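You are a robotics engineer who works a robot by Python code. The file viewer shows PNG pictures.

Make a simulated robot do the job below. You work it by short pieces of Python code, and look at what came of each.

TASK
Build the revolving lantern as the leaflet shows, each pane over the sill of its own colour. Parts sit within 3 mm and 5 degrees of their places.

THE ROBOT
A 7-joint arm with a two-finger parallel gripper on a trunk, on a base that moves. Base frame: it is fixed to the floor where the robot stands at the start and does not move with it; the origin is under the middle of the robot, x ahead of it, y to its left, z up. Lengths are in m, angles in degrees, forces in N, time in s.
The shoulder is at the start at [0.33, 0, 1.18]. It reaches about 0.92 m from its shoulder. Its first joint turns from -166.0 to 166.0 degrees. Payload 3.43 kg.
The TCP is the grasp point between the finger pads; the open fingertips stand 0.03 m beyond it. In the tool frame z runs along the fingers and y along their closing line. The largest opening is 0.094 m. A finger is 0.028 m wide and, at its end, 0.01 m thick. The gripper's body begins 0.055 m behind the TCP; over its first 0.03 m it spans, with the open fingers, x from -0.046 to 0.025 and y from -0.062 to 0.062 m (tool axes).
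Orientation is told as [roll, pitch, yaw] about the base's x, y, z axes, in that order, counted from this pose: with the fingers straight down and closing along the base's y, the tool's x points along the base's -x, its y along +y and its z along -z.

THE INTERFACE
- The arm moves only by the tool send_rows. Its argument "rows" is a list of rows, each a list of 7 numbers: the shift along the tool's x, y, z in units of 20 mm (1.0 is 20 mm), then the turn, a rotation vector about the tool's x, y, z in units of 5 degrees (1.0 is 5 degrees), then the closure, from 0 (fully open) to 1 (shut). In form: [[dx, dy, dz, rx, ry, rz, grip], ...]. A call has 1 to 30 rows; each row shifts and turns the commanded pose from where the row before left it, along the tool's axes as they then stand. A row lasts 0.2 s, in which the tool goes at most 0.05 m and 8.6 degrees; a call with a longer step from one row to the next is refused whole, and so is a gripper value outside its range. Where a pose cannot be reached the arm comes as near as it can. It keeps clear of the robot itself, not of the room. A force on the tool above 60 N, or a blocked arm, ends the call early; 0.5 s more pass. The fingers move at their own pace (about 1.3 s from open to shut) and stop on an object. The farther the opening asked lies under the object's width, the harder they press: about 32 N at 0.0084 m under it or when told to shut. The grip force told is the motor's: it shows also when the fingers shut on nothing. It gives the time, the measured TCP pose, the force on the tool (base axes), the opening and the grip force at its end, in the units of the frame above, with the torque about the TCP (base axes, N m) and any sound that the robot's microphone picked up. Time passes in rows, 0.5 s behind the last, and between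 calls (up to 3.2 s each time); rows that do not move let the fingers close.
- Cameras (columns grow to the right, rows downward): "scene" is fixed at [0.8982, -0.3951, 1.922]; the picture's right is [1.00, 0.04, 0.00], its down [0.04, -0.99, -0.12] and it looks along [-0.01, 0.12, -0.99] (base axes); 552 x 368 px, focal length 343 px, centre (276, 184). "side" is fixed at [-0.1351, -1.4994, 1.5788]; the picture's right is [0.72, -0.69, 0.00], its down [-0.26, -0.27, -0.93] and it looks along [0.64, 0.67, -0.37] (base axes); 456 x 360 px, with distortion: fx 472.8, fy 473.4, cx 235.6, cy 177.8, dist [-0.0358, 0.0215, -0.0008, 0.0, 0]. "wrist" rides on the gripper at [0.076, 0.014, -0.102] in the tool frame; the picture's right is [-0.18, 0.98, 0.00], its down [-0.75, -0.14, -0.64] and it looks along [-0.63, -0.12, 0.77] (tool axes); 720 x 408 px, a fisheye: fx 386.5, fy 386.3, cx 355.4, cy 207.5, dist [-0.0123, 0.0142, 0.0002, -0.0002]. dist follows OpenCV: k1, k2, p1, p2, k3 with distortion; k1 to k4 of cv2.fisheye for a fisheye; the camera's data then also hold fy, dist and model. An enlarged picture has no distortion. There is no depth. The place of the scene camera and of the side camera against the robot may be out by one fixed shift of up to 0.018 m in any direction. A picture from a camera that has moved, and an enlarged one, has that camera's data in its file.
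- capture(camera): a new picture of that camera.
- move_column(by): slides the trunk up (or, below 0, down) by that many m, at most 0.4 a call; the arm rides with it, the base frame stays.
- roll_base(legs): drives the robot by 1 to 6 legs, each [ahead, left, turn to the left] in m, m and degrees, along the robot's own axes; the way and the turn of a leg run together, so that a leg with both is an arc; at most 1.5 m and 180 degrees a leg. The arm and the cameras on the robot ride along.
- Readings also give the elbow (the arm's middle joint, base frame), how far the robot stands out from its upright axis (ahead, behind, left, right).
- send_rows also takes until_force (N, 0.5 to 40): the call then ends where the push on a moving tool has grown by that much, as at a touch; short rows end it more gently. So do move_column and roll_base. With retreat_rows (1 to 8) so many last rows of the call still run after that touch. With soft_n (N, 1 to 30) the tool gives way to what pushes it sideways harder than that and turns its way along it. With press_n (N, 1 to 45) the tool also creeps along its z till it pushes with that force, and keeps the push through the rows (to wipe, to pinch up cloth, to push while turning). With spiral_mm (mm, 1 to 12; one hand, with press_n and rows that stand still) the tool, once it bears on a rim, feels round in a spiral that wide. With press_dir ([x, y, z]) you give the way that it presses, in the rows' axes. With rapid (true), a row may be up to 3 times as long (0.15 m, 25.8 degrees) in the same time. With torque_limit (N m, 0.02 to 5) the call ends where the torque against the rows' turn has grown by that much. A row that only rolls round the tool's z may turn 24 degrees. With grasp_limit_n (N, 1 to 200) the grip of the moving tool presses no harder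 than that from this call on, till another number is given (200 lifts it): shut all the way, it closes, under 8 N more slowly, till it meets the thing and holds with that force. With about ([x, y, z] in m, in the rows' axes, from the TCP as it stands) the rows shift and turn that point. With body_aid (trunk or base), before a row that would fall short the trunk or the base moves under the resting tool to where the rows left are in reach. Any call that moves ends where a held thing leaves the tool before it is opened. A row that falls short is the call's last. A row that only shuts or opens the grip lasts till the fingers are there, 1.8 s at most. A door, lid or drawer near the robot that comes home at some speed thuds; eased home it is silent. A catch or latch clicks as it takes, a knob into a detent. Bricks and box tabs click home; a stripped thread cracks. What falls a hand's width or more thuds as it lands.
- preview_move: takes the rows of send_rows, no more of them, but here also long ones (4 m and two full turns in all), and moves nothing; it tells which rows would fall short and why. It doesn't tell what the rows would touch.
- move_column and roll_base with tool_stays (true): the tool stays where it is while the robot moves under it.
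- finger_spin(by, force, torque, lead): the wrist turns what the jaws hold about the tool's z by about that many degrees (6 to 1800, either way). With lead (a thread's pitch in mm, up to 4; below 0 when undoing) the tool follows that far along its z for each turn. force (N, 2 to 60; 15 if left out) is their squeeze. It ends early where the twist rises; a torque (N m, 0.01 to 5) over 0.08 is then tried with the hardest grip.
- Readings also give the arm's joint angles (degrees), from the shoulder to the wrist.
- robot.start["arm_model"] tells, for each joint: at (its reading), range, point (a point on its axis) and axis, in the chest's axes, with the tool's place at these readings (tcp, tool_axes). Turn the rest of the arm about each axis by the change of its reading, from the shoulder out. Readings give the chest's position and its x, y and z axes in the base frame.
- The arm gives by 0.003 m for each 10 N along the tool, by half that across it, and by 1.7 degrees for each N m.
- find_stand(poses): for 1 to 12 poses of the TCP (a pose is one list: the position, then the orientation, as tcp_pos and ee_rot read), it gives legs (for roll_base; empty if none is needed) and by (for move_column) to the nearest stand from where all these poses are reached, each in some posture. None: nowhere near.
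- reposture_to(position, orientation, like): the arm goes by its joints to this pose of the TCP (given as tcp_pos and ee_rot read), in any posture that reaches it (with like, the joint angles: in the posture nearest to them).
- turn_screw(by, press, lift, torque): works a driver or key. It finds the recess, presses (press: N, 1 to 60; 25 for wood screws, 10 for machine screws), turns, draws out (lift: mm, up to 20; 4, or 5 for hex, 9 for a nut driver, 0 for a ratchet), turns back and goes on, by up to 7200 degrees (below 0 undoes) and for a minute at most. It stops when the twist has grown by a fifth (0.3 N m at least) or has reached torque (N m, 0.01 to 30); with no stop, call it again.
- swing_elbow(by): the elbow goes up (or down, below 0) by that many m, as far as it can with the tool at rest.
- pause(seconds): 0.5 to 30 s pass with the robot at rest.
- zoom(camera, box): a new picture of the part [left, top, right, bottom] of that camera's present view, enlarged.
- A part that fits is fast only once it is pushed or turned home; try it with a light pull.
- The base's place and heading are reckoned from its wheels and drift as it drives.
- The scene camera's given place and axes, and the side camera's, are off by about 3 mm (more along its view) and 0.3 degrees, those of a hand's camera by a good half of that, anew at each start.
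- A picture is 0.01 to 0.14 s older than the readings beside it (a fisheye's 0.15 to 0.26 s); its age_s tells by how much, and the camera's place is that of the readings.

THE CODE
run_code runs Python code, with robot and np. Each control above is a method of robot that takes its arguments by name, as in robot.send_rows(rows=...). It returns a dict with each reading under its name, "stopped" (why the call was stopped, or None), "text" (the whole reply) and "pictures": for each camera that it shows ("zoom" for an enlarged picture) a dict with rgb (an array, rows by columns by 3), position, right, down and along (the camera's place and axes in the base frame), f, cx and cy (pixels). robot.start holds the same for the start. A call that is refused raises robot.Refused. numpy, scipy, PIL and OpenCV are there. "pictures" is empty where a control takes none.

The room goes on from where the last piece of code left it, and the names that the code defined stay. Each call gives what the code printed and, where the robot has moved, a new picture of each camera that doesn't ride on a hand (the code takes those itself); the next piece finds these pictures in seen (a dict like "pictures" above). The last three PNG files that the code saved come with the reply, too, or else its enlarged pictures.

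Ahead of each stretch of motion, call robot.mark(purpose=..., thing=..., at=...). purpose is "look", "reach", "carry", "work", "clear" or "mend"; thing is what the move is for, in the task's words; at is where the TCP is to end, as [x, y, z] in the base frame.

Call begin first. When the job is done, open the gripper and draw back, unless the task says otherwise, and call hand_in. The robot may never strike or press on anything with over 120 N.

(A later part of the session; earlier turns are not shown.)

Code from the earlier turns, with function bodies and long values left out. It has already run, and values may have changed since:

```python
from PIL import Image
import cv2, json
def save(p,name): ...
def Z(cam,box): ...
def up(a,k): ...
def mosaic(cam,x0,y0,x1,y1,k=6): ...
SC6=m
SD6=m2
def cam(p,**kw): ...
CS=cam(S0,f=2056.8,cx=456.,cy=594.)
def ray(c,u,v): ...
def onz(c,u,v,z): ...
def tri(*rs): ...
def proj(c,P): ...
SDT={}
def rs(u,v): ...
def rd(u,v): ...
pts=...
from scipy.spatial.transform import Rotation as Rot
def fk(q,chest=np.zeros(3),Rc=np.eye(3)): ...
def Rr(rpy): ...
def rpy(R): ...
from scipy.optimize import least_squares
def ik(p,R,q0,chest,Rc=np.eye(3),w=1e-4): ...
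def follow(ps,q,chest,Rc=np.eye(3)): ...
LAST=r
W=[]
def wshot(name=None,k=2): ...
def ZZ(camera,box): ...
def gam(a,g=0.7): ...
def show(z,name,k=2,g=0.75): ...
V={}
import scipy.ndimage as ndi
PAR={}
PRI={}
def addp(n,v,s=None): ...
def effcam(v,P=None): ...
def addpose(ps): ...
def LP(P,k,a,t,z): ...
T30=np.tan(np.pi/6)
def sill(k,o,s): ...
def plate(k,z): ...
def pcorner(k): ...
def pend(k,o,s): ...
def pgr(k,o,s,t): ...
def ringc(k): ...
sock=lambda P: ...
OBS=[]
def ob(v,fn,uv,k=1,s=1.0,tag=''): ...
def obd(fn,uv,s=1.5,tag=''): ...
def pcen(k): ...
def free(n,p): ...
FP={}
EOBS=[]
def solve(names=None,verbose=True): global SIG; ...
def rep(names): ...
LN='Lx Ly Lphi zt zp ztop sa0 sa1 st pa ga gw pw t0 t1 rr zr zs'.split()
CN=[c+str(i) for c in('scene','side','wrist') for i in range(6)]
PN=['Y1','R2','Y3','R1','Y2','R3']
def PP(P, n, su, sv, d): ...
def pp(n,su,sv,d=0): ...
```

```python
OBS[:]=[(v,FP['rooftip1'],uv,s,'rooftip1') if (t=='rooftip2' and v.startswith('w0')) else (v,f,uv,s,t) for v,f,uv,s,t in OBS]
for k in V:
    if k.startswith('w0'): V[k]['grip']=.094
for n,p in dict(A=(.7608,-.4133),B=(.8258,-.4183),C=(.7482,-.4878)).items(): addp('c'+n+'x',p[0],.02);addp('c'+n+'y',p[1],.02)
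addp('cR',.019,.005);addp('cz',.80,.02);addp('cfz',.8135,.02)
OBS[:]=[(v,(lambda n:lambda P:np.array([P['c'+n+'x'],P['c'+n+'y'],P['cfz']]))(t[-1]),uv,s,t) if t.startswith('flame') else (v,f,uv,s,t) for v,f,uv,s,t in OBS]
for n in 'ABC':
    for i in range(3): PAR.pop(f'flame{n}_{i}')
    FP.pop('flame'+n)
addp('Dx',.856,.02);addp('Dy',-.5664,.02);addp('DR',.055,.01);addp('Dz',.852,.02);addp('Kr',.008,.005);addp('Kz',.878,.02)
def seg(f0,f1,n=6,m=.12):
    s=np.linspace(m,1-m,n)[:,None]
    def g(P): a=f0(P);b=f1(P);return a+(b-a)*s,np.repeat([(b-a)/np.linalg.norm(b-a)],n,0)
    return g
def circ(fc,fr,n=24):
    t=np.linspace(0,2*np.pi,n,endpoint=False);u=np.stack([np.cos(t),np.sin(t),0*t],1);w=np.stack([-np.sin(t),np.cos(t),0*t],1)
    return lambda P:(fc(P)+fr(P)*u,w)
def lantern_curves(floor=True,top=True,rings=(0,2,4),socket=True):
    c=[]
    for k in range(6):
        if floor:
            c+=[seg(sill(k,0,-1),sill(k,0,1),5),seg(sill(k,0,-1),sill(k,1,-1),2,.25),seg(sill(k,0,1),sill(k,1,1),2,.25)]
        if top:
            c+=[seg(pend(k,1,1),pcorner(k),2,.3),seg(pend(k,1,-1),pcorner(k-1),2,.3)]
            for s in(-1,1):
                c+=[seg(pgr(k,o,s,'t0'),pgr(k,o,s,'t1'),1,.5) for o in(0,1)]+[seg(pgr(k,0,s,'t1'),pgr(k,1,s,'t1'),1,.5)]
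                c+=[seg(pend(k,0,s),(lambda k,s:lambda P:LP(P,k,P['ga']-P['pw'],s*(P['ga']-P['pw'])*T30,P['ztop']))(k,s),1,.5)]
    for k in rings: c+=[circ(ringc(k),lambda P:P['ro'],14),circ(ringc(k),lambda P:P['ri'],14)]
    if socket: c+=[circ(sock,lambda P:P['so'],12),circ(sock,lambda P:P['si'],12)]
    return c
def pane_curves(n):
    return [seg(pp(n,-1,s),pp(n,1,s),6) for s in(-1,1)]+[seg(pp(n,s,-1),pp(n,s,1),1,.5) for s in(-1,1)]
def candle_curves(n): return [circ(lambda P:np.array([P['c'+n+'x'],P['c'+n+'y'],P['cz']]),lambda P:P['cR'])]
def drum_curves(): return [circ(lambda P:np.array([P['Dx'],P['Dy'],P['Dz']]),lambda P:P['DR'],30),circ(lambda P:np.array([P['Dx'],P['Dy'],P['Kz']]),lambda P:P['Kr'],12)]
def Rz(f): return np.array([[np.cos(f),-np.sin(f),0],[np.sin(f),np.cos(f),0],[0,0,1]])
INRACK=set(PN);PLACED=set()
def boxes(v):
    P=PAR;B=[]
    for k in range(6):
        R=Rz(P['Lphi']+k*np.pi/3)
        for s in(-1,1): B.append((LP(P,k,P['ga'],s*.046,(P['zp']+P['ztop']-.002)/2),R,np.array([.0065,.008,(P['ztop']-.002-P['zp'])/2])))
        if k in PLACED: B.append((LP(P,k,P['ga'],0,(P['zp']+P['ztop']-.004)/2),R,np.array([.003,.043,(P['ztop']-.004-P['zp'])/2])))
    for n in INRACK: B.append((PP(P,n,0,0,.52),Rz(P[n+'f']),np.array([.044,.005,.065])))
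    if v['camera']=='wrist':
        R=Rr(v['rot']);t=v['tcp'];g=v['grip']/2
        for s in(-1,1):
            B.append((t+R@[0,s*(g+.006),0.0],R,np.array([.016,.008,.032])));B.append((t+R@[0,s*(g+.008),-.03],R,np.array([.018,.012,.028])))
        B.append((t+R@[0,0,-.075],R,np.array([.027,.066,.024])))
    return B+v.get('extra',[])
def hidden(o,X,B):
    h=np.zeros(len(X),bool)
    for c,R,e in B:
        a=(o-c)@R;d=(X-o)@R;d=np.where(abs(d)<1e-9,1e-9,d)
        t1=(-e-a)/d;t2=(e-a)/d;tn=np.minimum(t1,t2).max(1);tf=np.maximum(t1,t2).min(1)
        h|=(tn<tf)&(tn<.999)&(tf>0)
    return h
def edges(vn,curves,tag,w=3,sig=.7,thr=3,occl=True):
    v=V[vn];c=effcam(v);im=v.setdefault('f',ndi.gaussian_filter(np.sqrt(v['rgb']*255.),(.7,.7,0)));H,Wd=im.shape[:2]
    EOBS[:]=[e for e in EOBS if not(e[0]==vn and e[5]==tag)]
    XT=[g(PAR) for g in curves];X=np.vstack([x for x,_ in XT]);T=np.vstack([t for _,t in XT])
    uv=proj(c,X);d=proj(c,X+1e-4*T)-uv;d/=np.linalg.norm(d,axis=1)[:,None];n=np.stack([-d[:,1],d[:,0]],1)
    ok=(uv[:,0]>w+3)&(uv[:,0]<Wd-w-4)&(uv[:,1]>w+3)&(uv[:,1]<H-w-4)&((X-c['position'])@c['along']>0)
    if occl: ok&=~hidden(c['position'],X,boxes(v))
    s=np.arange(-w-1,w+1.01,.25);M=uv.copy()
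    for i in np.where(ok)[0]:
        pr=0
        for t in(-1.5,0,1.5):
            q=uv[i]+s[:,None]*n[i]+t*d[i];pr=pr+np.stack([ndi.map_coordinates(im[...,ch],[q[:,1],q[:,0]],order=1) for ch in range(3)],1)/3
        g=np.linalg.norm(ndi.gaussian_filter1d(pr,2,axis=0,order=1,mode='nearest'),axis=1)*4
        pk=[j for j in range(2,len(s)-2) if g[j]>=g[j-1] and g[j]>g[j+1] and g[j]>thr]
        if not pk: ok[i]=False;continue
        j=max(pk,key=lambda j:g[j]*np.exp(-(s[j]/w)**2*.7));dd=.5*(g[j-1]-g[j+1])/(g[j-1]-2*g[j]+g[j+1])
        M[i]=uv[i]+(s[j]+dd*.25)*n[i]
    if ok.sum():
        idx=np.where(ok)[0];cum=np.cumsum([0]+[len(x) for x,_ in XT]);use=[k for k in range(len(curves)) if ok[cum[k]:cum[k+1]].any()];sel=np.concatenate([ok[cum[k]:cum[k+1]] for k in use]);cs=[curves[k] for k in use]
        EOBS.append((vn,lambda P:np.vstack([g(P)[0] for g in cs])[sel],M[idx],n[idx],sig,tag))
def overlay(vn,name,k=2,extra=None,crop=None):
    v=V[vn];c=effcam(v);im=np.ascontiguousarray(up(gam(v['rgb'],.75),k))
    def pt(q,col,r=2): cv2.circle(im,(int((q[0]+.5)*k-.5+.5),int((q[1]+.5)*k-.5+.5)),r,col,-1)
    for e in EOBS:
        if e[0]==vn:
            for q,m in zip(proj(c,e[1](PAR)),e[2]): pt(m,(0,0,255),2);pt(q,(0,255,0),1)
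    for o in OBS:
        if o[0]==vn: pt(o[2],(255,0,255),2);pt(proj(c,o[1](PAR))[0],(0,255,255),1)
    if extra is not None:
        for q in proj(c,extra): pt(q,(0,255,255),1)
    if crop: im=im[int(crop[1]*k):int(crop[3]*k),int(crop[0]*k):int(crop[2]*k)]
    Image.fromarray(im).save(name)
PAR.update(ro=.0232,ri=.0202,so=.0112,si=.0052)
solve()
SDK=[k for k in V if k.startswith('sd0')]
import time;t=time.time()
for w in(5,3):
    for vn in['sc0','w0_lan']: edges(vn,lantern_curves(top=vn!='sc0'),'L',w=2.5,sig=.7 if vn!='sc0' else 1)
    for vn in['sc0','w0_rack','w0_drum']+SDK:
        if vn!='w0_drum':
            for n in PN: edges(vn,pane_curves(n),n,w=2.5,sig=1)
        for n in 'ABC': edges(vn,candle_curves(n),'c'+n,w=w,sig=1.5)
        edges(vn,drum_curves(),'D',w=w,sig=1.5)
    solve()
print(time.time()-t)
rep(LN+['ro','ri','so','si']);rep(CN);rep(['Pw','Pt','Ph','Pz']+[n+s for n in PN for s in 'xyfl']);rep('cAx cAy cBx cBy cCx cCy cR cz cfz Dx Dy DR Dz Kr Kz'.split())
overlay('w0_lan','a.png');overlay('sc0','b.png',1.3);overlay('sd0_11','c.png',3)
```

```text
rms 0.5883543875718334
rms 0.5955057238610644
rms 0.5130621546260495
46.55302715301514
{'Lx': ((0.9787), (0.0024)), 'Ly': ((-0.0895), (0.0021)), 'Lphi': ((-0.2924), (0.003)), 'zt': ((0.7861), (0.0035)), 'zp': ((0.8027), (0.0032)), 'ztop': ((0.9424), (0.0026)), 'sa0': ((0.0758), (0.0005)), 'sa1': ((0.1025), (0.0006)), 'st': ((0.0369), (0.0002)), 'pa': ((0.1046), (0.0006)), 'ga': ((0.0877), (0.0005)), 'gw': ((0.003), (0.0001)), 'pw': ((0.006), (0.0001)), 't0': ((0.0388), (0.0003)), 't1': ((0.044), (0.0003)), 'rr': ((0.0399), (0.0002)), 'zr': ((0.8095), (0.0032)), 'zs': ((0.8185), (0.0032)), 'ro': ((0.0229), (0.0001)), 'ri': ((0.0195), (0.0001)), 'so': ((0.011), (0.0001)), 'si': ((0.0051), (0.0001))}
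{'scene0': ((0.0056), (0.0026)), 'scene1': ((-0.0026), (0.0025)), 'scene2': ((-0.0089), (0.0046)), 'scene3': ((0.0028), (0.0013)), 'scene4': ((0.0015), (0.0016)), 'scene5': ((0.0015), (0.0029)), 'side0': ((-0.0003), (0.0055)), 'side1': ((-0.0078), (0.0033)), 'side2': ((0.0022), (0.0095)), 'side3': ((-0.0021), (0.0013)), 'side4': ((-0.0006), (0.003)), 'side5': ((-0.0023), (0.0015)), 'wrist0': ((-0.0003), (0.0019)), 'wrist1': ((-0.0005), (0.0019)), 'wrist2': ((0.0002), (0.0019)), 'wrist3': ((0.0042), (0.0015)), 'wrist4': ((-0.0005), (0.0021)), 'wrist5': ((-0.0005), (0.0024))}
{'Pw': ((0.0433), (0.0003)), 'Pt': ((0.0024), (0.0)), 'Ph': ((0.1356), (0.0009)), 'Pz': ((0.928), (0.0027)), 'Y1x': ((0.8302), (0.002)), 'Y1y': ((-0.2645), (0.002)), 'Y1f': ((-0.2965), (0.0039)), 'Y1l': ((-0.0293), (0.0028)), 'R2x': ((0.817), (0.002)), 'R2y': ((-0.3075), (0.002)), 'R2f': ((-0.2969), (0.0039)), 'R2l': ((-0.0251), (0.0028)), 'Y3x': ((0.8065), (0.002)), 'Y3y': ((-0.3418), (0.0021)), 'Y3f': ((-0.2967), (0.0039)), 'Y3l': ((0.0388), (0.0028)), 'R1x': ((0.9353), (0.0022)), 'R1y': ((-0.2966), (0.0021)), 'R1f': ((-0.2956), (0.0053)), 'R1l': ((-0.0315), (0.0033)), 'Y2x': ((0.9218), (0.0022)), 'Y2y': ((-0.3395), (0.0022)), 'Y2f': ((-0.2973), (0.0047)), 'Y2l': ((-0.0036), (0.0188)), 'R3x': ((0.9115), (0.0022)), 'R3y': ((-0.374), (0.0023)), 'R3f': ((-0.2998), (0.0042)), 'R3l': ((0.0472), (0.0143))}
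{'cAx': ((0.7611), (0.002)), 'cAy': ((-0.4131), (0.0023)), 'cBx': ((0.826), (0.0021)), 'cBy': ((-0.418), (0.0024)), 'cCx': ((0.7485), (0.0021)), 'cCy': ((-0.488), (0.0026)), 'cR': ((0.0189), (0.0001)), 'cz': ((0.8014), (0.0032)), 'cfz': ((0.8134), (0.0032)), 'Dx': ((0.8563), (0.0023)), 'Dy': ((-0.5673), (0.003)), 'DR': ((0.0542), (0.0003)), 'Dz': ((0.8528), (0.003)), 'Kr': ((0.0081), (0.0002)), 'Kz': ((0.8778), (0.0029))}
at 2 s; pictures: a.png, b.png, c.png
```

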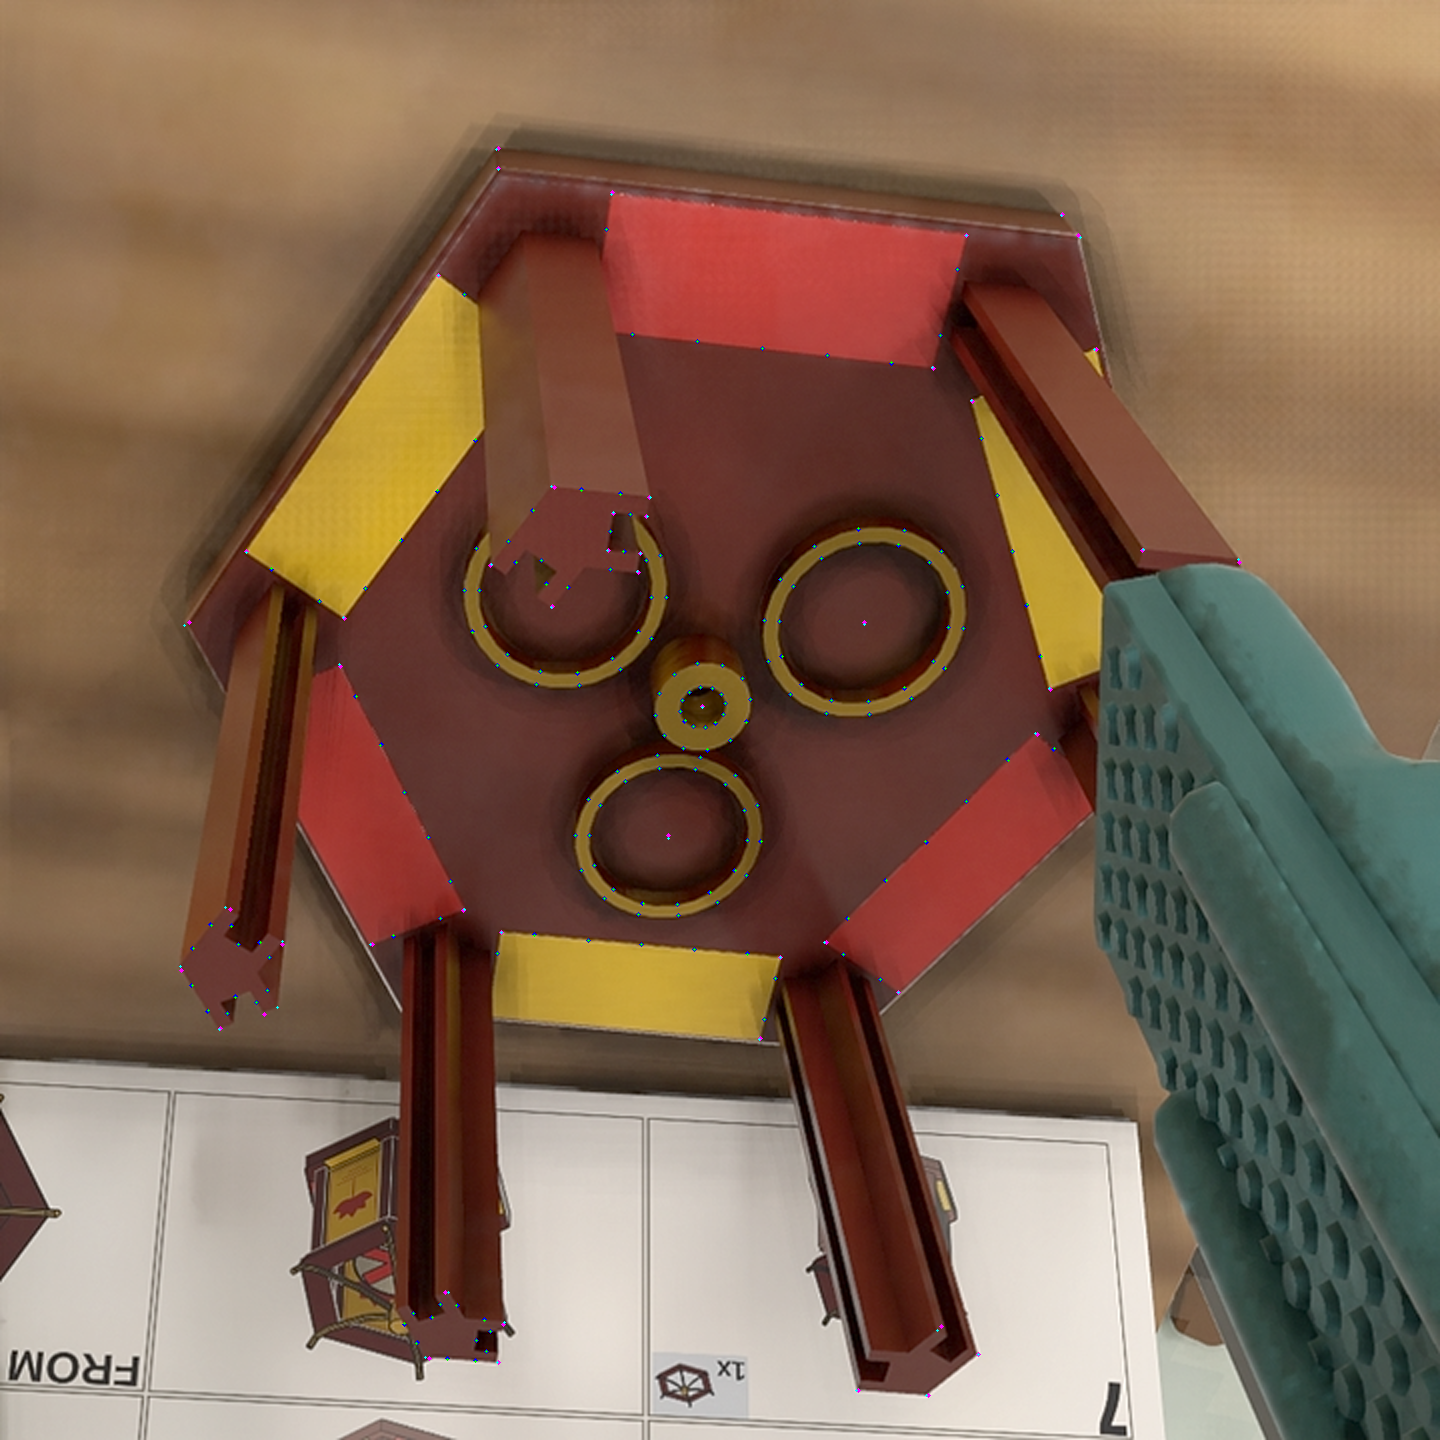

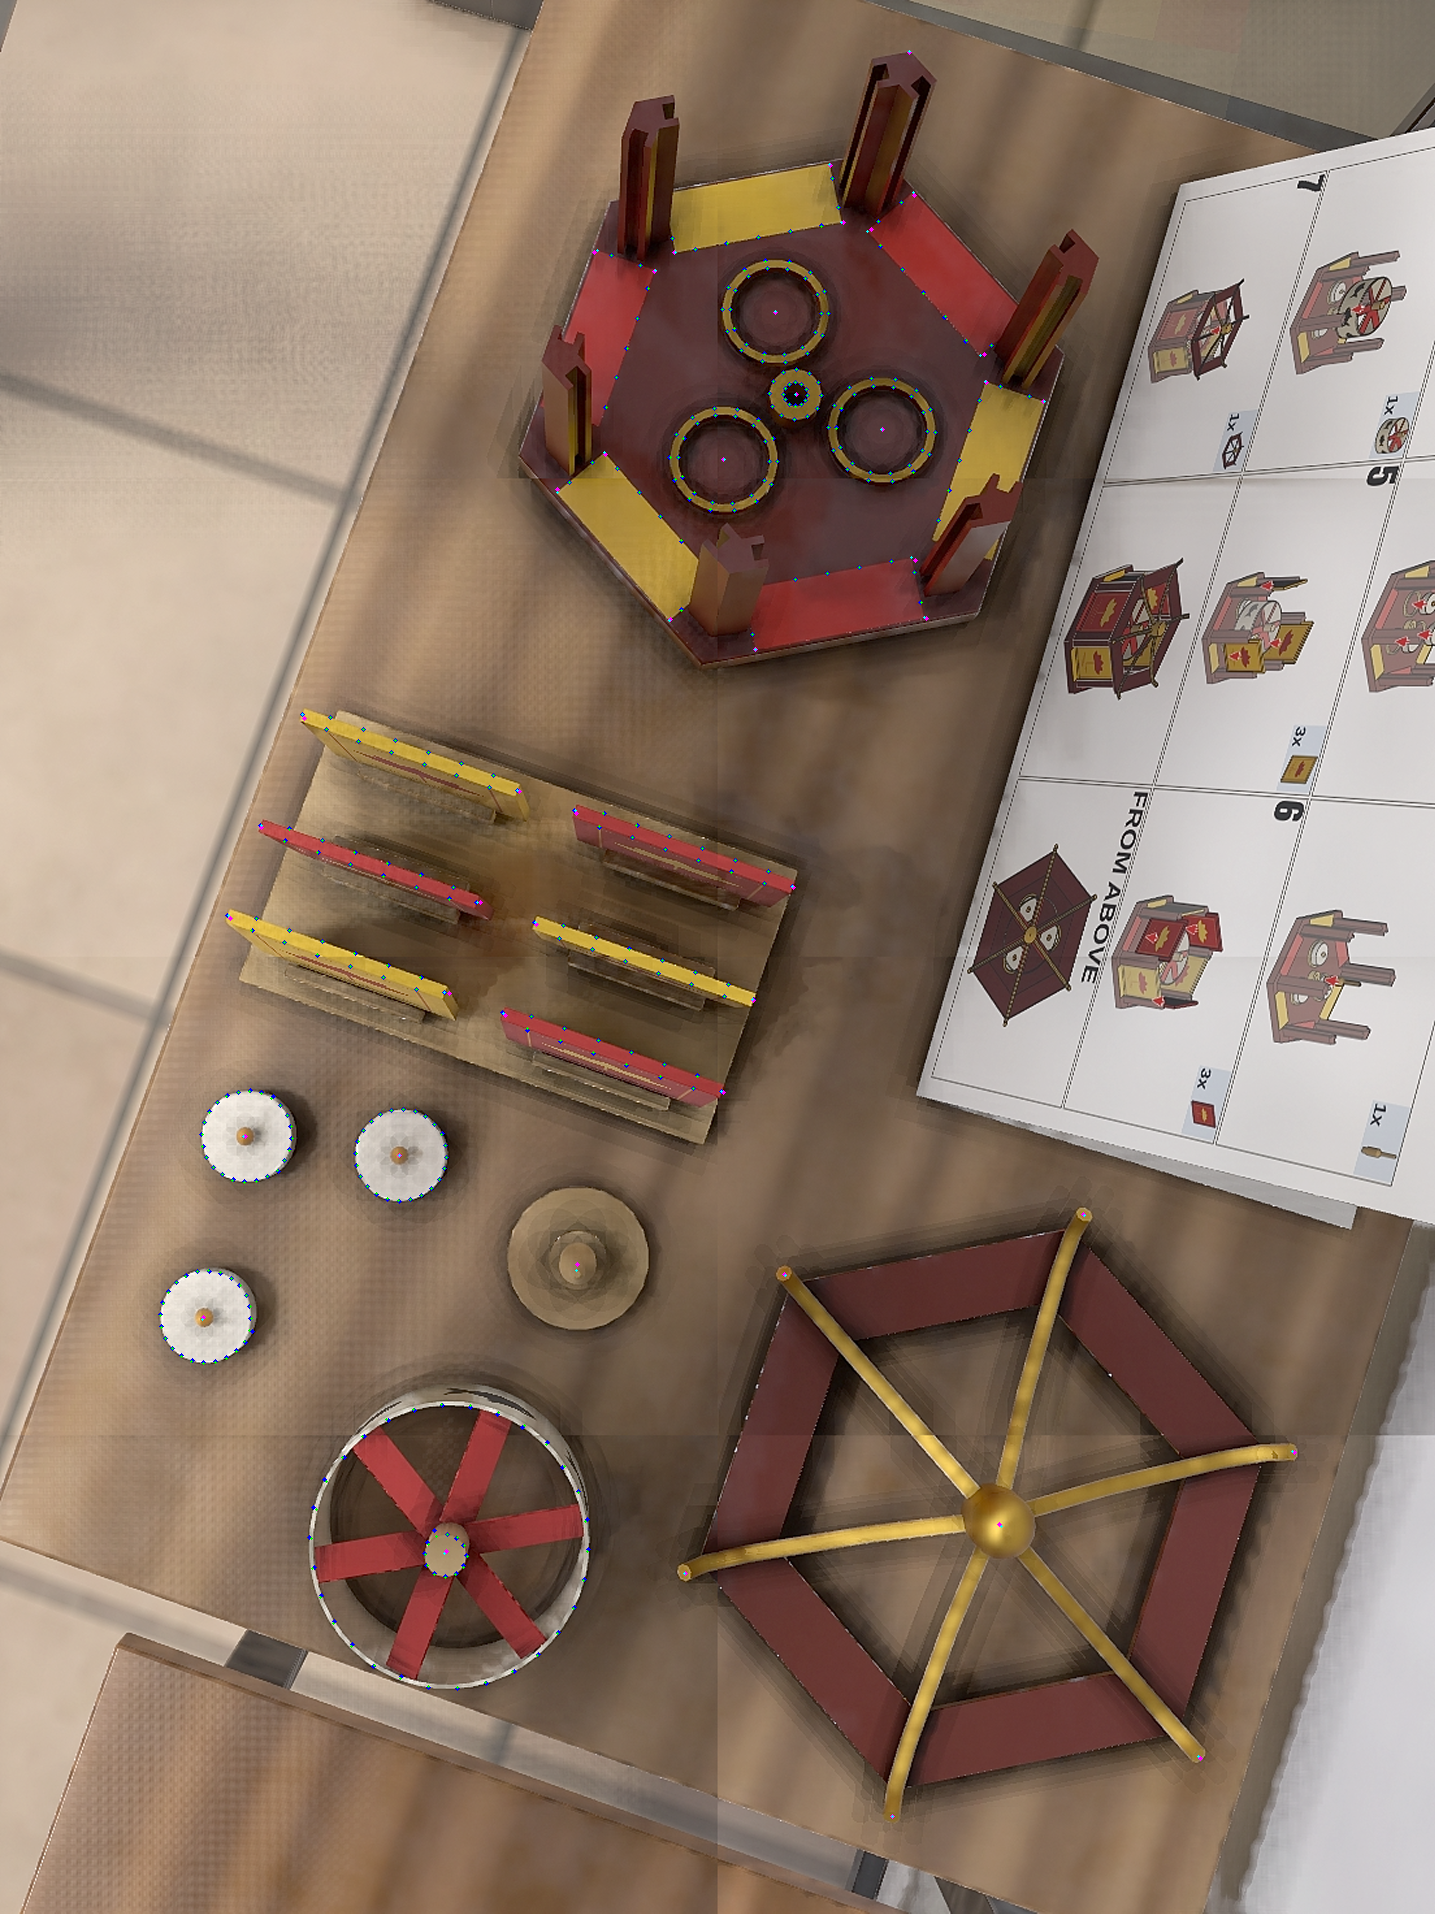

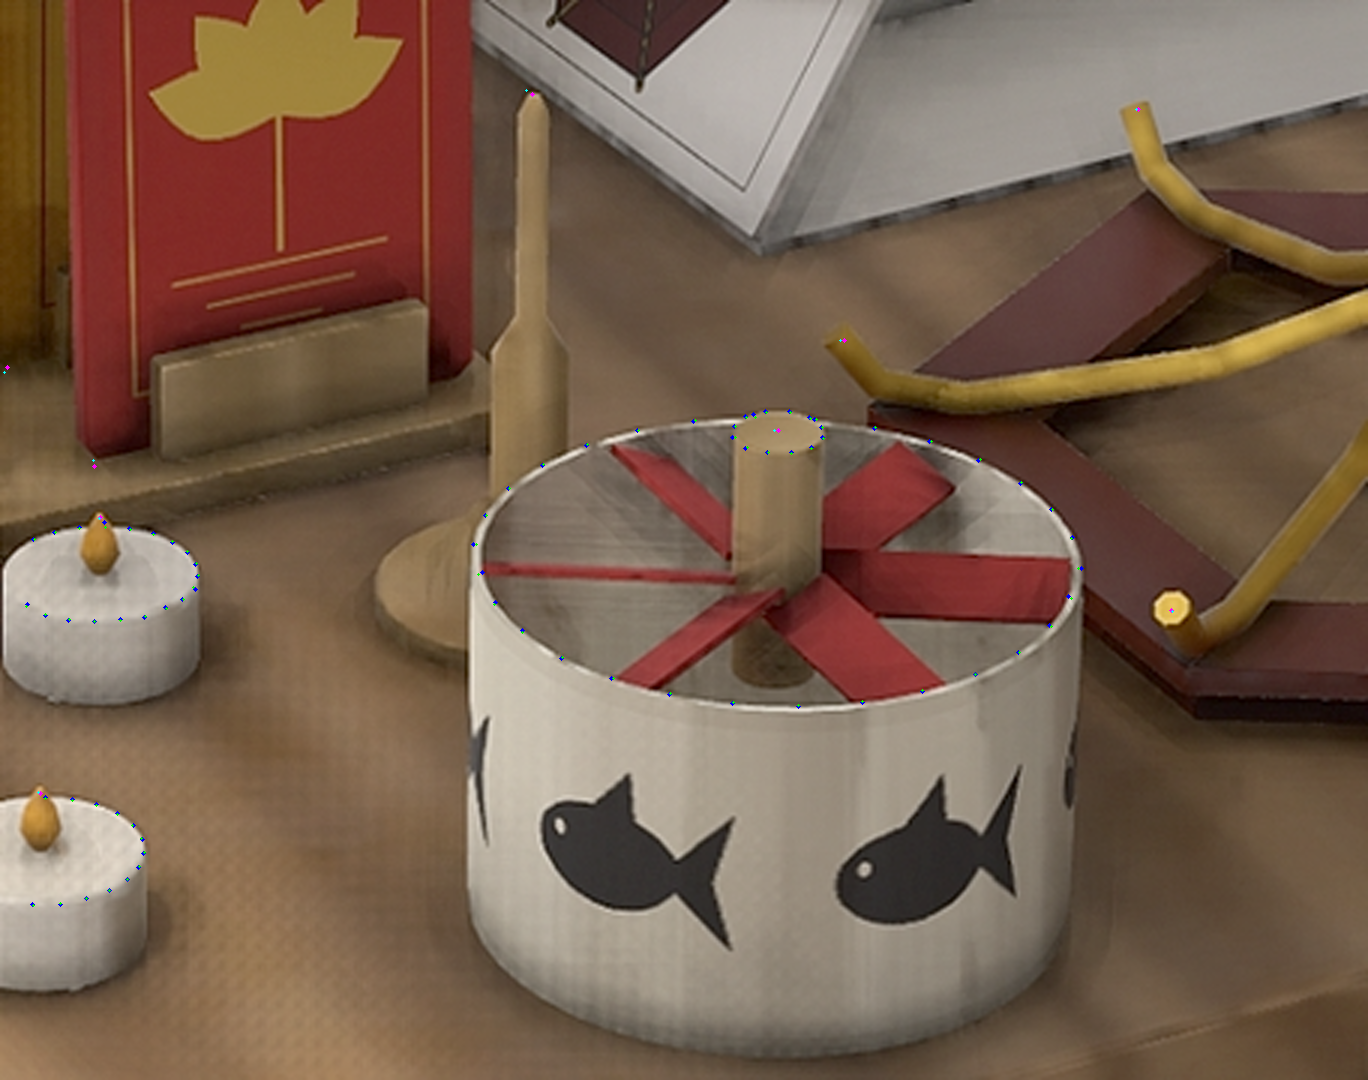

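```python
V['f0_L']=ZZ('wrist',[90,130,270,390]);V['f0_R']=ZZ('wrist',[450,85,640,360])
show(V['f0_L'],'a.png',2);show(V['f0_R'],'b.png',2)
def toolcam(v,corr=False):
    c=effcam(v) if corr else dict(v['cam']);R=Rr(v['rot'])
    c['position']=R.T@(c['position']-v['tcp'])
    for k in('right','down','along'): c[k]=R.T@c[k]
    return c
def onplane(c,u,v,ax,val):
    o,d=ray(c,u,v);return o+d*(val-o[ax])/d[ax]
tc=toolcam(W[0]);print(tc)
for uv in[(262,600),(1163,500),(197,745),(1239,665),(235,575),(1255,515)]: print(onplane(tc,uv[0]/2,uv[1]/2,0,.025),onplane(tc,uv[0]/2,uv[1]/2,2,-.055))
```

```text
{'position': array([ 0.0763,  0.0137, -0.1018]), 'right': array([-0.1836,  0.983 ,  0.0016]), 'down': array([-0.7545, -0.1399, -0.6412]), 'along': array([-0.6302, -0.1189,  0.7673]), 'f': 386.5, 'cx': 355.4, 'cy': 207.5, 'fy': 386.3, 'dist': array([-0.0123,  0.0142,  0.0002, -0.0002]), 'model': 'fisheye', 'age_s': 0.195}
[ 0.025  -0.045  -0.0596] [ 0.0193 -0.0515 -0.055 ]
[ 0.025   0.0452 -0.0601] [ 0.0187  0.0491 -0.055 ]
[ 0.025  -0.0461 -0.0778] [-0.0237 -0.1028 -0.055 ]
[ 0.025   0.045  -0.0779] [-0.0242  0.0749 -0.055 ]
[ 0.025  -0.0513 -0.0558] [ 0.0241 -0.0524 -0.055 ]
[ 0.025   0.0535 -0.064 ] [ 0.0127  0.063  -0.055 ]
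at 2 s; pictures: a.png, b.png
```

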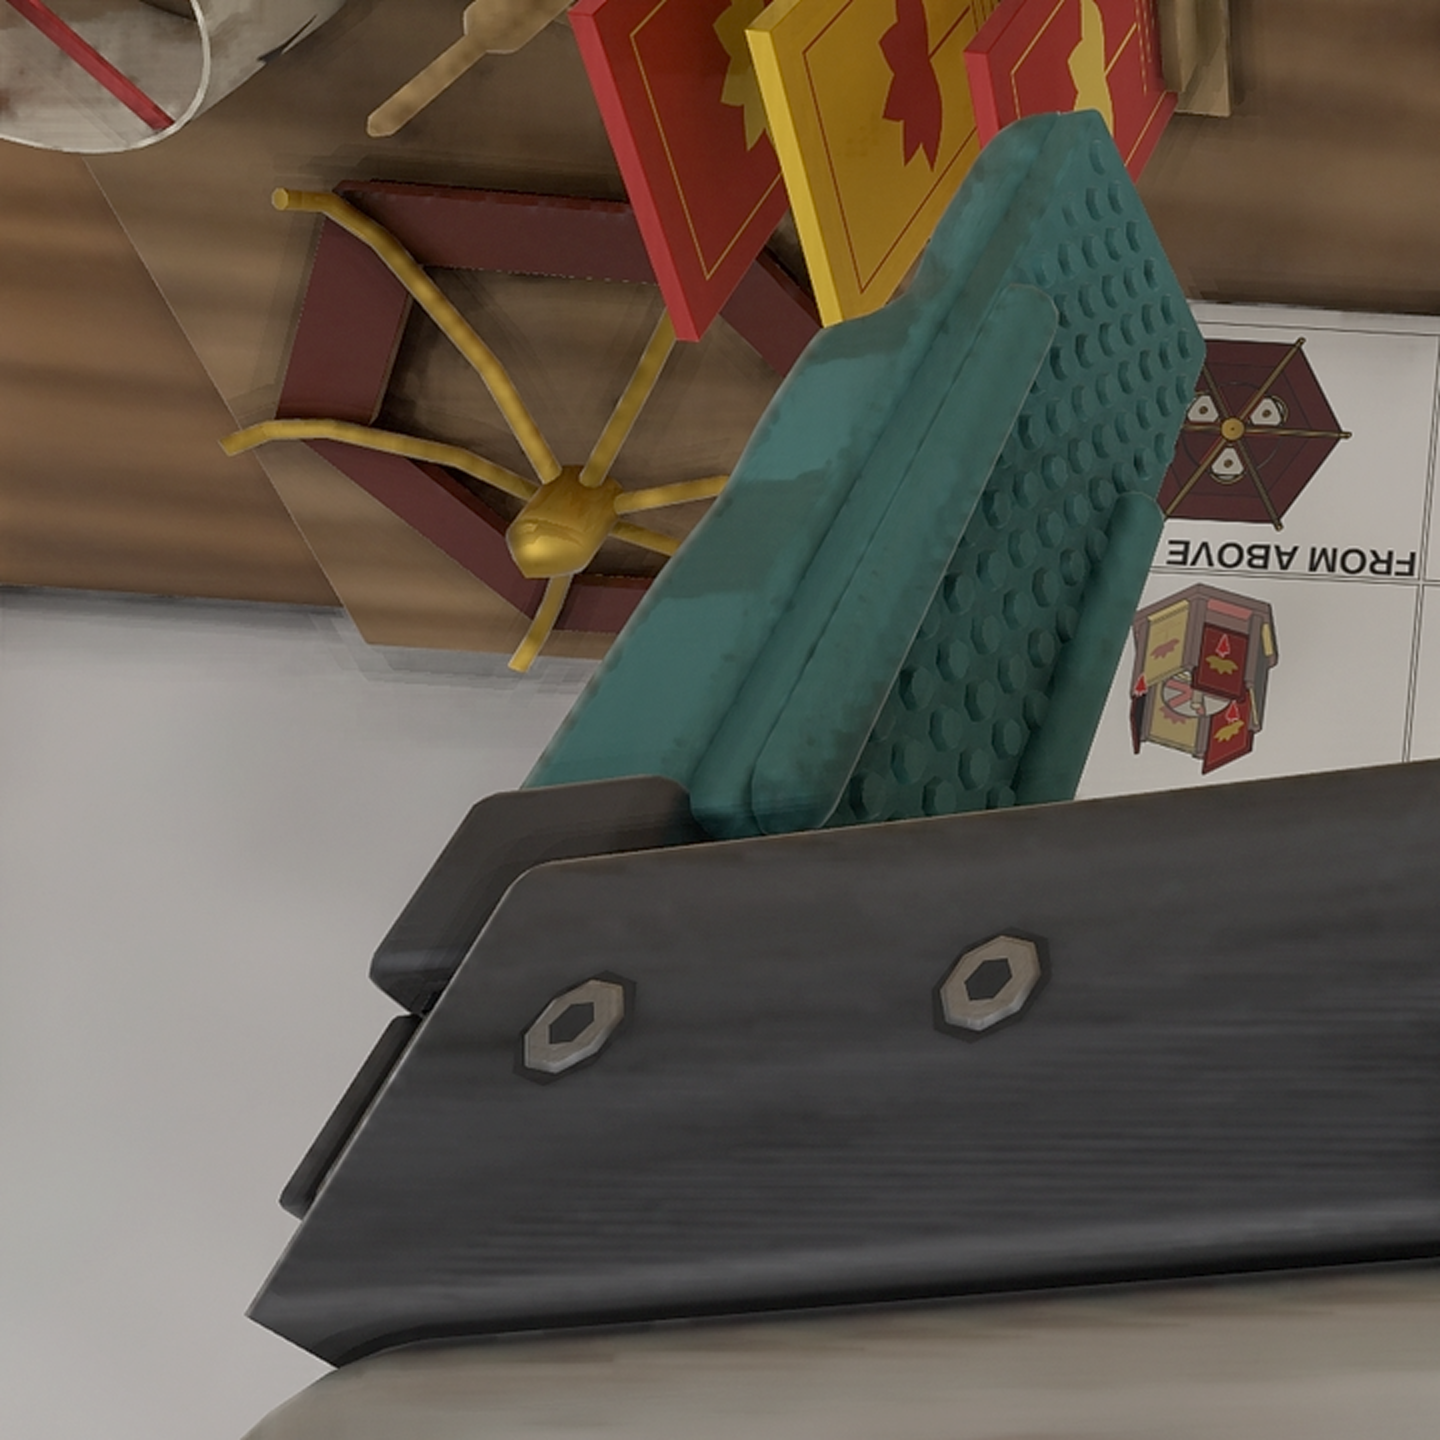

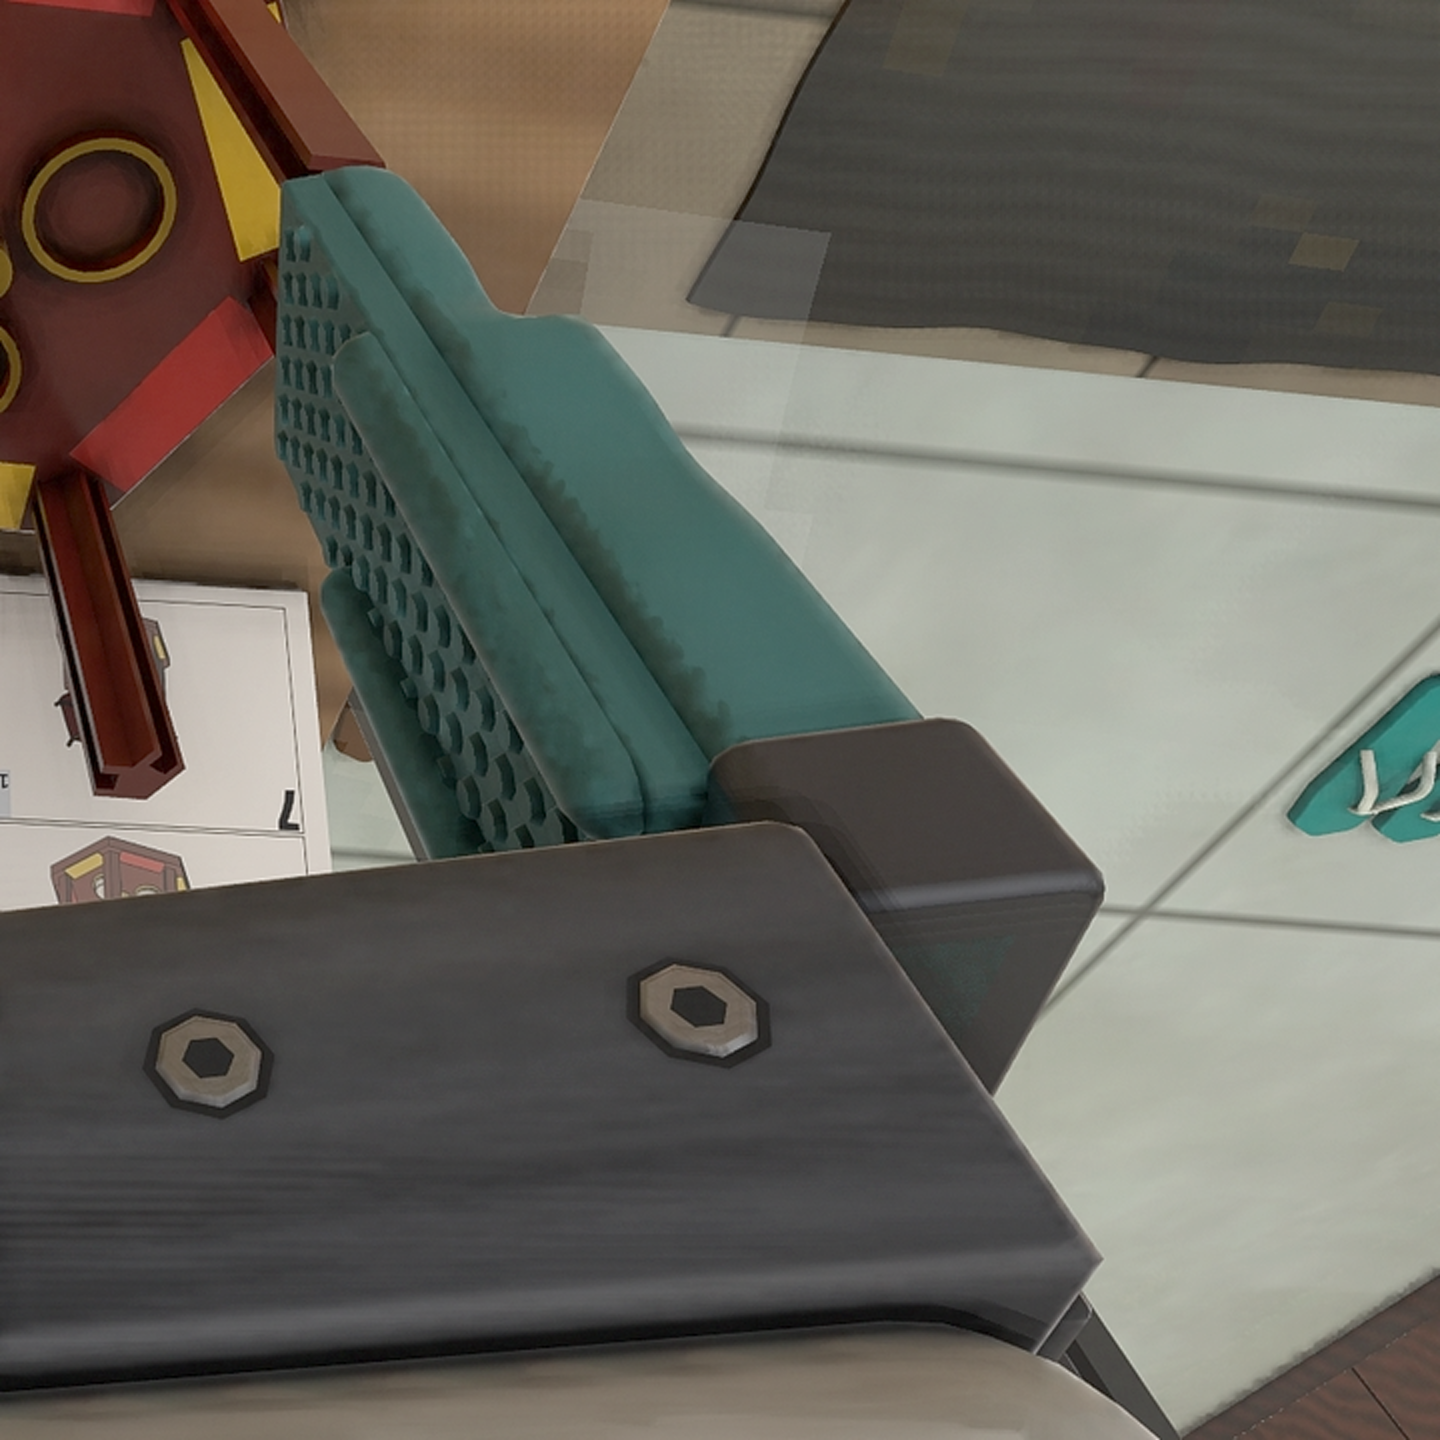

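```python
for k in('f0_L','f0_R'): V[k]['pose']='p0';V[k]['grip']=.094
def nomcam(v):
    # nominal tool-frame camera (mean of given data)
    c=dict(v['cam']);c['position']=np.array([.0763,.0137,-.1018]);c['right']=tc['right'];c['down']=tc['down'];c['along']=tc['along'];c['cx']-=.5;c['cy']-=.5;return c
for k,y,L in(('f0_L',-.047,[(1100,112),(1205,352)]),('f0_R',.047,[(284,181),(277,452)])):
    for uv in L: print(k,onplane(nomcam(V[k]),uv[0]/2-.25,uv[1]/2-.25,1,y),onplane(nomcam(V[k]),uv[0]/2-.25,uv[1]/2-.25,2,.03))
for k,L in(('f0_L',[(571,1023),(989,980)]),('f0_R',[(208,1058),(699,1005)])):
    for uv in L: print(k,onplane(nomcam(V[k]),uv[0]/2-.25,uv[1]/2-.25,0,.025))
from scipy.spatial.transform import Slerp
def cur(): return np.array(LAST['tcp_pos']),Rr(LAST['ee_rot'])
def G(w): return float(np.clip(1-w/.094,0,1))
def mkrows(p0,R0,poses):
    rows=[]
    for p,R,g in poses:
        rows.append([*(R0.T@(p-p0)/.02),*(np.degrees(Rot.from_matrix(R0.T@R).as_rotvec())/5),g]);p0,R0=p,R
    return [[float(x) for x in r] for r in rows]
def plan(wps,g0,start=None,v=.04,w=7.5,blend=.03,ease=2.5):
    # wps: (x,y,z,yaw or [r,p,y],grip); smooth corner-rounded path
    p0,e0=start if start else (np.array(LAST['tcp_pos']),np.array(LAST['ee_rot'],float))
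    e0=np.array(e0,float);E=[np.array([0,0,a[3]],float) if np.isscalar(a[3]) else np.array(a[3],float) for a in wps]
    e0[2]+=360*round((YAW-e0[2])/360)
    K=np.array([[*p0,*e0,g0]]+[[*a[:3],*e,a[4]] for a,e in zip(wps,E)])
    D=[K[0]]
    for i in range(1,len(K)-1):
        la=np.linalg.norm((K[i]-K[i-1])[:3]);lb=np.linalg.norm((K[i+1]-K[i])[:3]);b=blend if np.isscalar(blend) else blend[i-1]
        A=K[i]+(K[i-1]-K[i])*min(.5,b/max(la,1e-6));B=K[i]+(K[i+1]-K[i])*min(.5,b/max(lb,1e-6))
        D+=[(1-s)**2*A+2*s*(1-s)*K[i]+s*s*B for s in np.linspace(0,1,15)]
    D.append(K[-1]);D=np.array(D);d=np.diff(D,axis=0)
    c=np.r_[0,np.cumsum(np.maximum(np.linalg.norm(d[:,:3],axis=1)/v,np.linalg.norm(d[:,3:6],axis=1)/w)+1e-9)]
    n=max(1,int(np.ceil(c[-1]+ (ease-.5 if c[-1]>1 else 0))));sp=np.minimum(1,np.minimum((np.arange(n)+1)/ease,(n-np.arange(n))/(ease+.5)))
    while c[-1]/sp.sum()>1.03: n+=1;sp=np.minimum(1,np.minimum((np.arange(n)+1)/ease,(n-np.arange(n))/(ease+.5)))
    s=np.cumsum(sp)/sp.sum()*c[-1];S=np.stack([np.interp(s,c,D[:,k]) for k in range(7)],1)
    return mkrows(p0,Rr(e0),[(a[:3],Rr(a[3:6]),a[6]) for a in S]),S
YAW=0.;GRIP=0.;CMD=None
def brief(r):
    print('tcp',r['tcp_pos'],r['ee_rot'],'F',r['contact_force'],'M',r['moment'],'w',r['grip_width'],r['grip_force'],'q',r['joint angles'],'elb',r['elbow'],'ch',r['chest position'],'stop:',r['stopped'])
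    ex=[l for l in r['text'].split('\n') if not l.startswith(('clock','tcp_pos','ee_rot','contact_force:','moment','grip_','joint a','elbow','trunk t','robot x','stands','chest'))]
    if ex: print('  ',ex)
def send(rows,**kw):
    global LAST,GRIP
    r=robot.send_rows(rows=rows,**kw);LAST=r;GRIP=rows[-1][6];brief(r);return r
def go(wps,start=None,opts={},**kw):
    global YAW,CMD
    rows,S=plan(wps,GRIP,start,**kw);assert len(rows)<=30,len(rows)
    pv=robot.preview_move(rows=rows)['text']
    if 'every row is in reach' not in pv: print(pv);raise RuntimeError('preview')
    r=send(rows,**opts);YAW=S[-1,5];CMD=(S[-1,:3].copy(),S[-1,3:6].copy());print('   aim',S[-1,:6],len(rows),'rows');return r
rows,S=plan([(.765,-.40,1.03,-16.7,G(.058)),(.761,-.413,.93,-16.7,G(.058))],0,blend=.06);print(S)
```

```text
f0_L [ 0.0143 -0.047   0.0235] [ 0.0111 -0.0502  0.03  ]
f0_L [-0.0116 -0.047   0.0225] [-0.0169 -0.0507  0.03  ]
f0_R [0.013  0.047  0.0266] [0.0114 0.0479 0.03  ]
f0_R [-0.0154  0.047   0.0265] [-0.0179  0.0479  0.03  ]
f0_L [ 0.025  -0.0393 -0.0677]
f0_L [ 0.025  -0.0217 -0.0678]
f0_R [ 0.025   0.0206 -0.0678]
f0_R [ 0.025   0.038  -0.0677]
[[  0.8296  -0.1373   1.1393   0.0949  -0.0949  -0.944    0.0195]
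 [  0.8227  -0.1654   1.1276   0.0847  -0.0847  -2.6319   0.0584]
 [  0.8141  -0.2006   1.113    0.072   -0.072   -4.7419   0.1071]
 [  0.8054  -0.2358   1.0983   0.0593  -0.0593  -6.8518   0.1558]
 [  0.7967  -0.271    1.0837   0.0466  -0.0466  -8.9618   0.2045]
 [  0.7881  -0.3062   1.0691   0.0339  -0.0339 -11.0717   0.2531]
 [  0.7794  -0.3413   1.0544   0.0212  -0.0212 -13.1817   0.3018]
 [  0.7712  -0.3747   1.036    0.0094  -0.0094 -15.1428   0.3471]
 [  0.7651  -0.3989   1.0064   0.0016  -0.0016 -16.4331   0.3768]
 [  0.7625  -0.408    0.9687   0.       0.     -16.7      0.383 ]
 [  0.7615  -0.4113   0.9429   0.       0.     -16.7      0.383 ]
 [  0.761   -0.413    0.93     0.       0.     -16.7      0.383 ]]
at 2 s; pictures: none, as the robot has not moved
```

```python
for k in('f0_L','f0_R'):
    c=nomcam(V[k]);c['cx']+=.5;c['cy']+=.5
    V['t'+k]=dict(cam=c,rgb=V[k]['rgb'],camera='wrist')
addp('fy',.0485,.002);addp('fw',.014,.0005);addp('fz',.03,.0007);addp('sx',.0255,.001);addp('sy1',.021,.005);addp('sy2',.039,.005);addp('sz',-.068,.005)
for k,s,L in(('tf0_L',-1,[(1100,112),(1205,352),(571,1023),(989,980)]),('tf0_R',1,[(284,181),(277,452),(699,1005),(208,1058)])):
    ob(k,(lambda s:lambda P:np.array([P['fw'],s*P['fy'],P['fz']]))(s),L[0],2,3,'F');ob(k,(lambda s:lambda P:np.array([-P['fw'],s*P['fy'],P['fz']]))(s),L[1],2,3,'F')
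    ob(k,(lambda s:lambda P:np.array([P['sx'],s*P['sy2'],P['sz']]))(s),L[2],2,1.5,'F');ob(k,(lambda s:lambda P:np.array([P['sx'],s*P['sy1'],P['sz']]))(s),L[3],2,1.5,'F')
solve();rep(CN[12:]+'fy fw fz sx sy1 sy2 sz cAx cAy cz Lx Ly zp'.split())
A=[PAR['cAx'],PAR['cAy']]
robot.mark(purpose='reach',thing='candle',at=[A[0],A[1],.822])
go([(.765,-.40,1.03,-16.7,G(.058)),(A[0],A[1],.92,-16.7,G(.058))],blend=.06)
wshot('w.png')
```

```text
rms 0.5109309670145502
{'wrist0': ((0.0006), (0.0003)), 'wrist1': ((-0.002), (0.0006)), 'wrist2': ((-0.0002), (0.0016)), 'wrist3': ((0.0044), (0.0015)), 'wrist4': ((0.0003), (0.0018)), 'wrist5': ((-0.0011), (0.0015)), 'fy': ((0.0485), (0.0006)), 'fw': ((0.014), (0.0003)), 'fz': ((0.0299), (0.0007)), 'sx': ((0.0254), (0.0008)), 'sy1': ((0.0217), (0.0004)), 'sy2': ((0.0396), (0.0008)), 'sz': ((-0.0656), (0.0012)), 'cAx': ((0.7602), (0.0012)), 'cAy': ((-0.4121), (0.0018)), 'cz': ((0.8005), (0.0029)), 'Lx': ((0.9777), (0.0017)), 'Ly': ((-0.0881), (0.0007)), 'zp': ((0.8018), (0.003))}
tcp [0.7584, -0.4122, 0.9195] [-0.1, 0.2, -16.8] F [-1.0, 0.3, 0.8] M [-0.01, 0.0, 0.02] w 0.0581 0.0 q [97.6, 80.2, -95.0, 133.8, -100.4, 93.2, -127.0] elb [0.5107, -0.6318, 1.1181] ch [0.5219, -0.2634, 1.1794] stop: None
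   ["joints allow a turn about the tool's z of: [300.0, -40.0]"]
   aim [  0.7602  -0.4121   0.92     0.       0.     -16.7   ] 13 rows
at 6 s; pictures: scene, side, w.png
```

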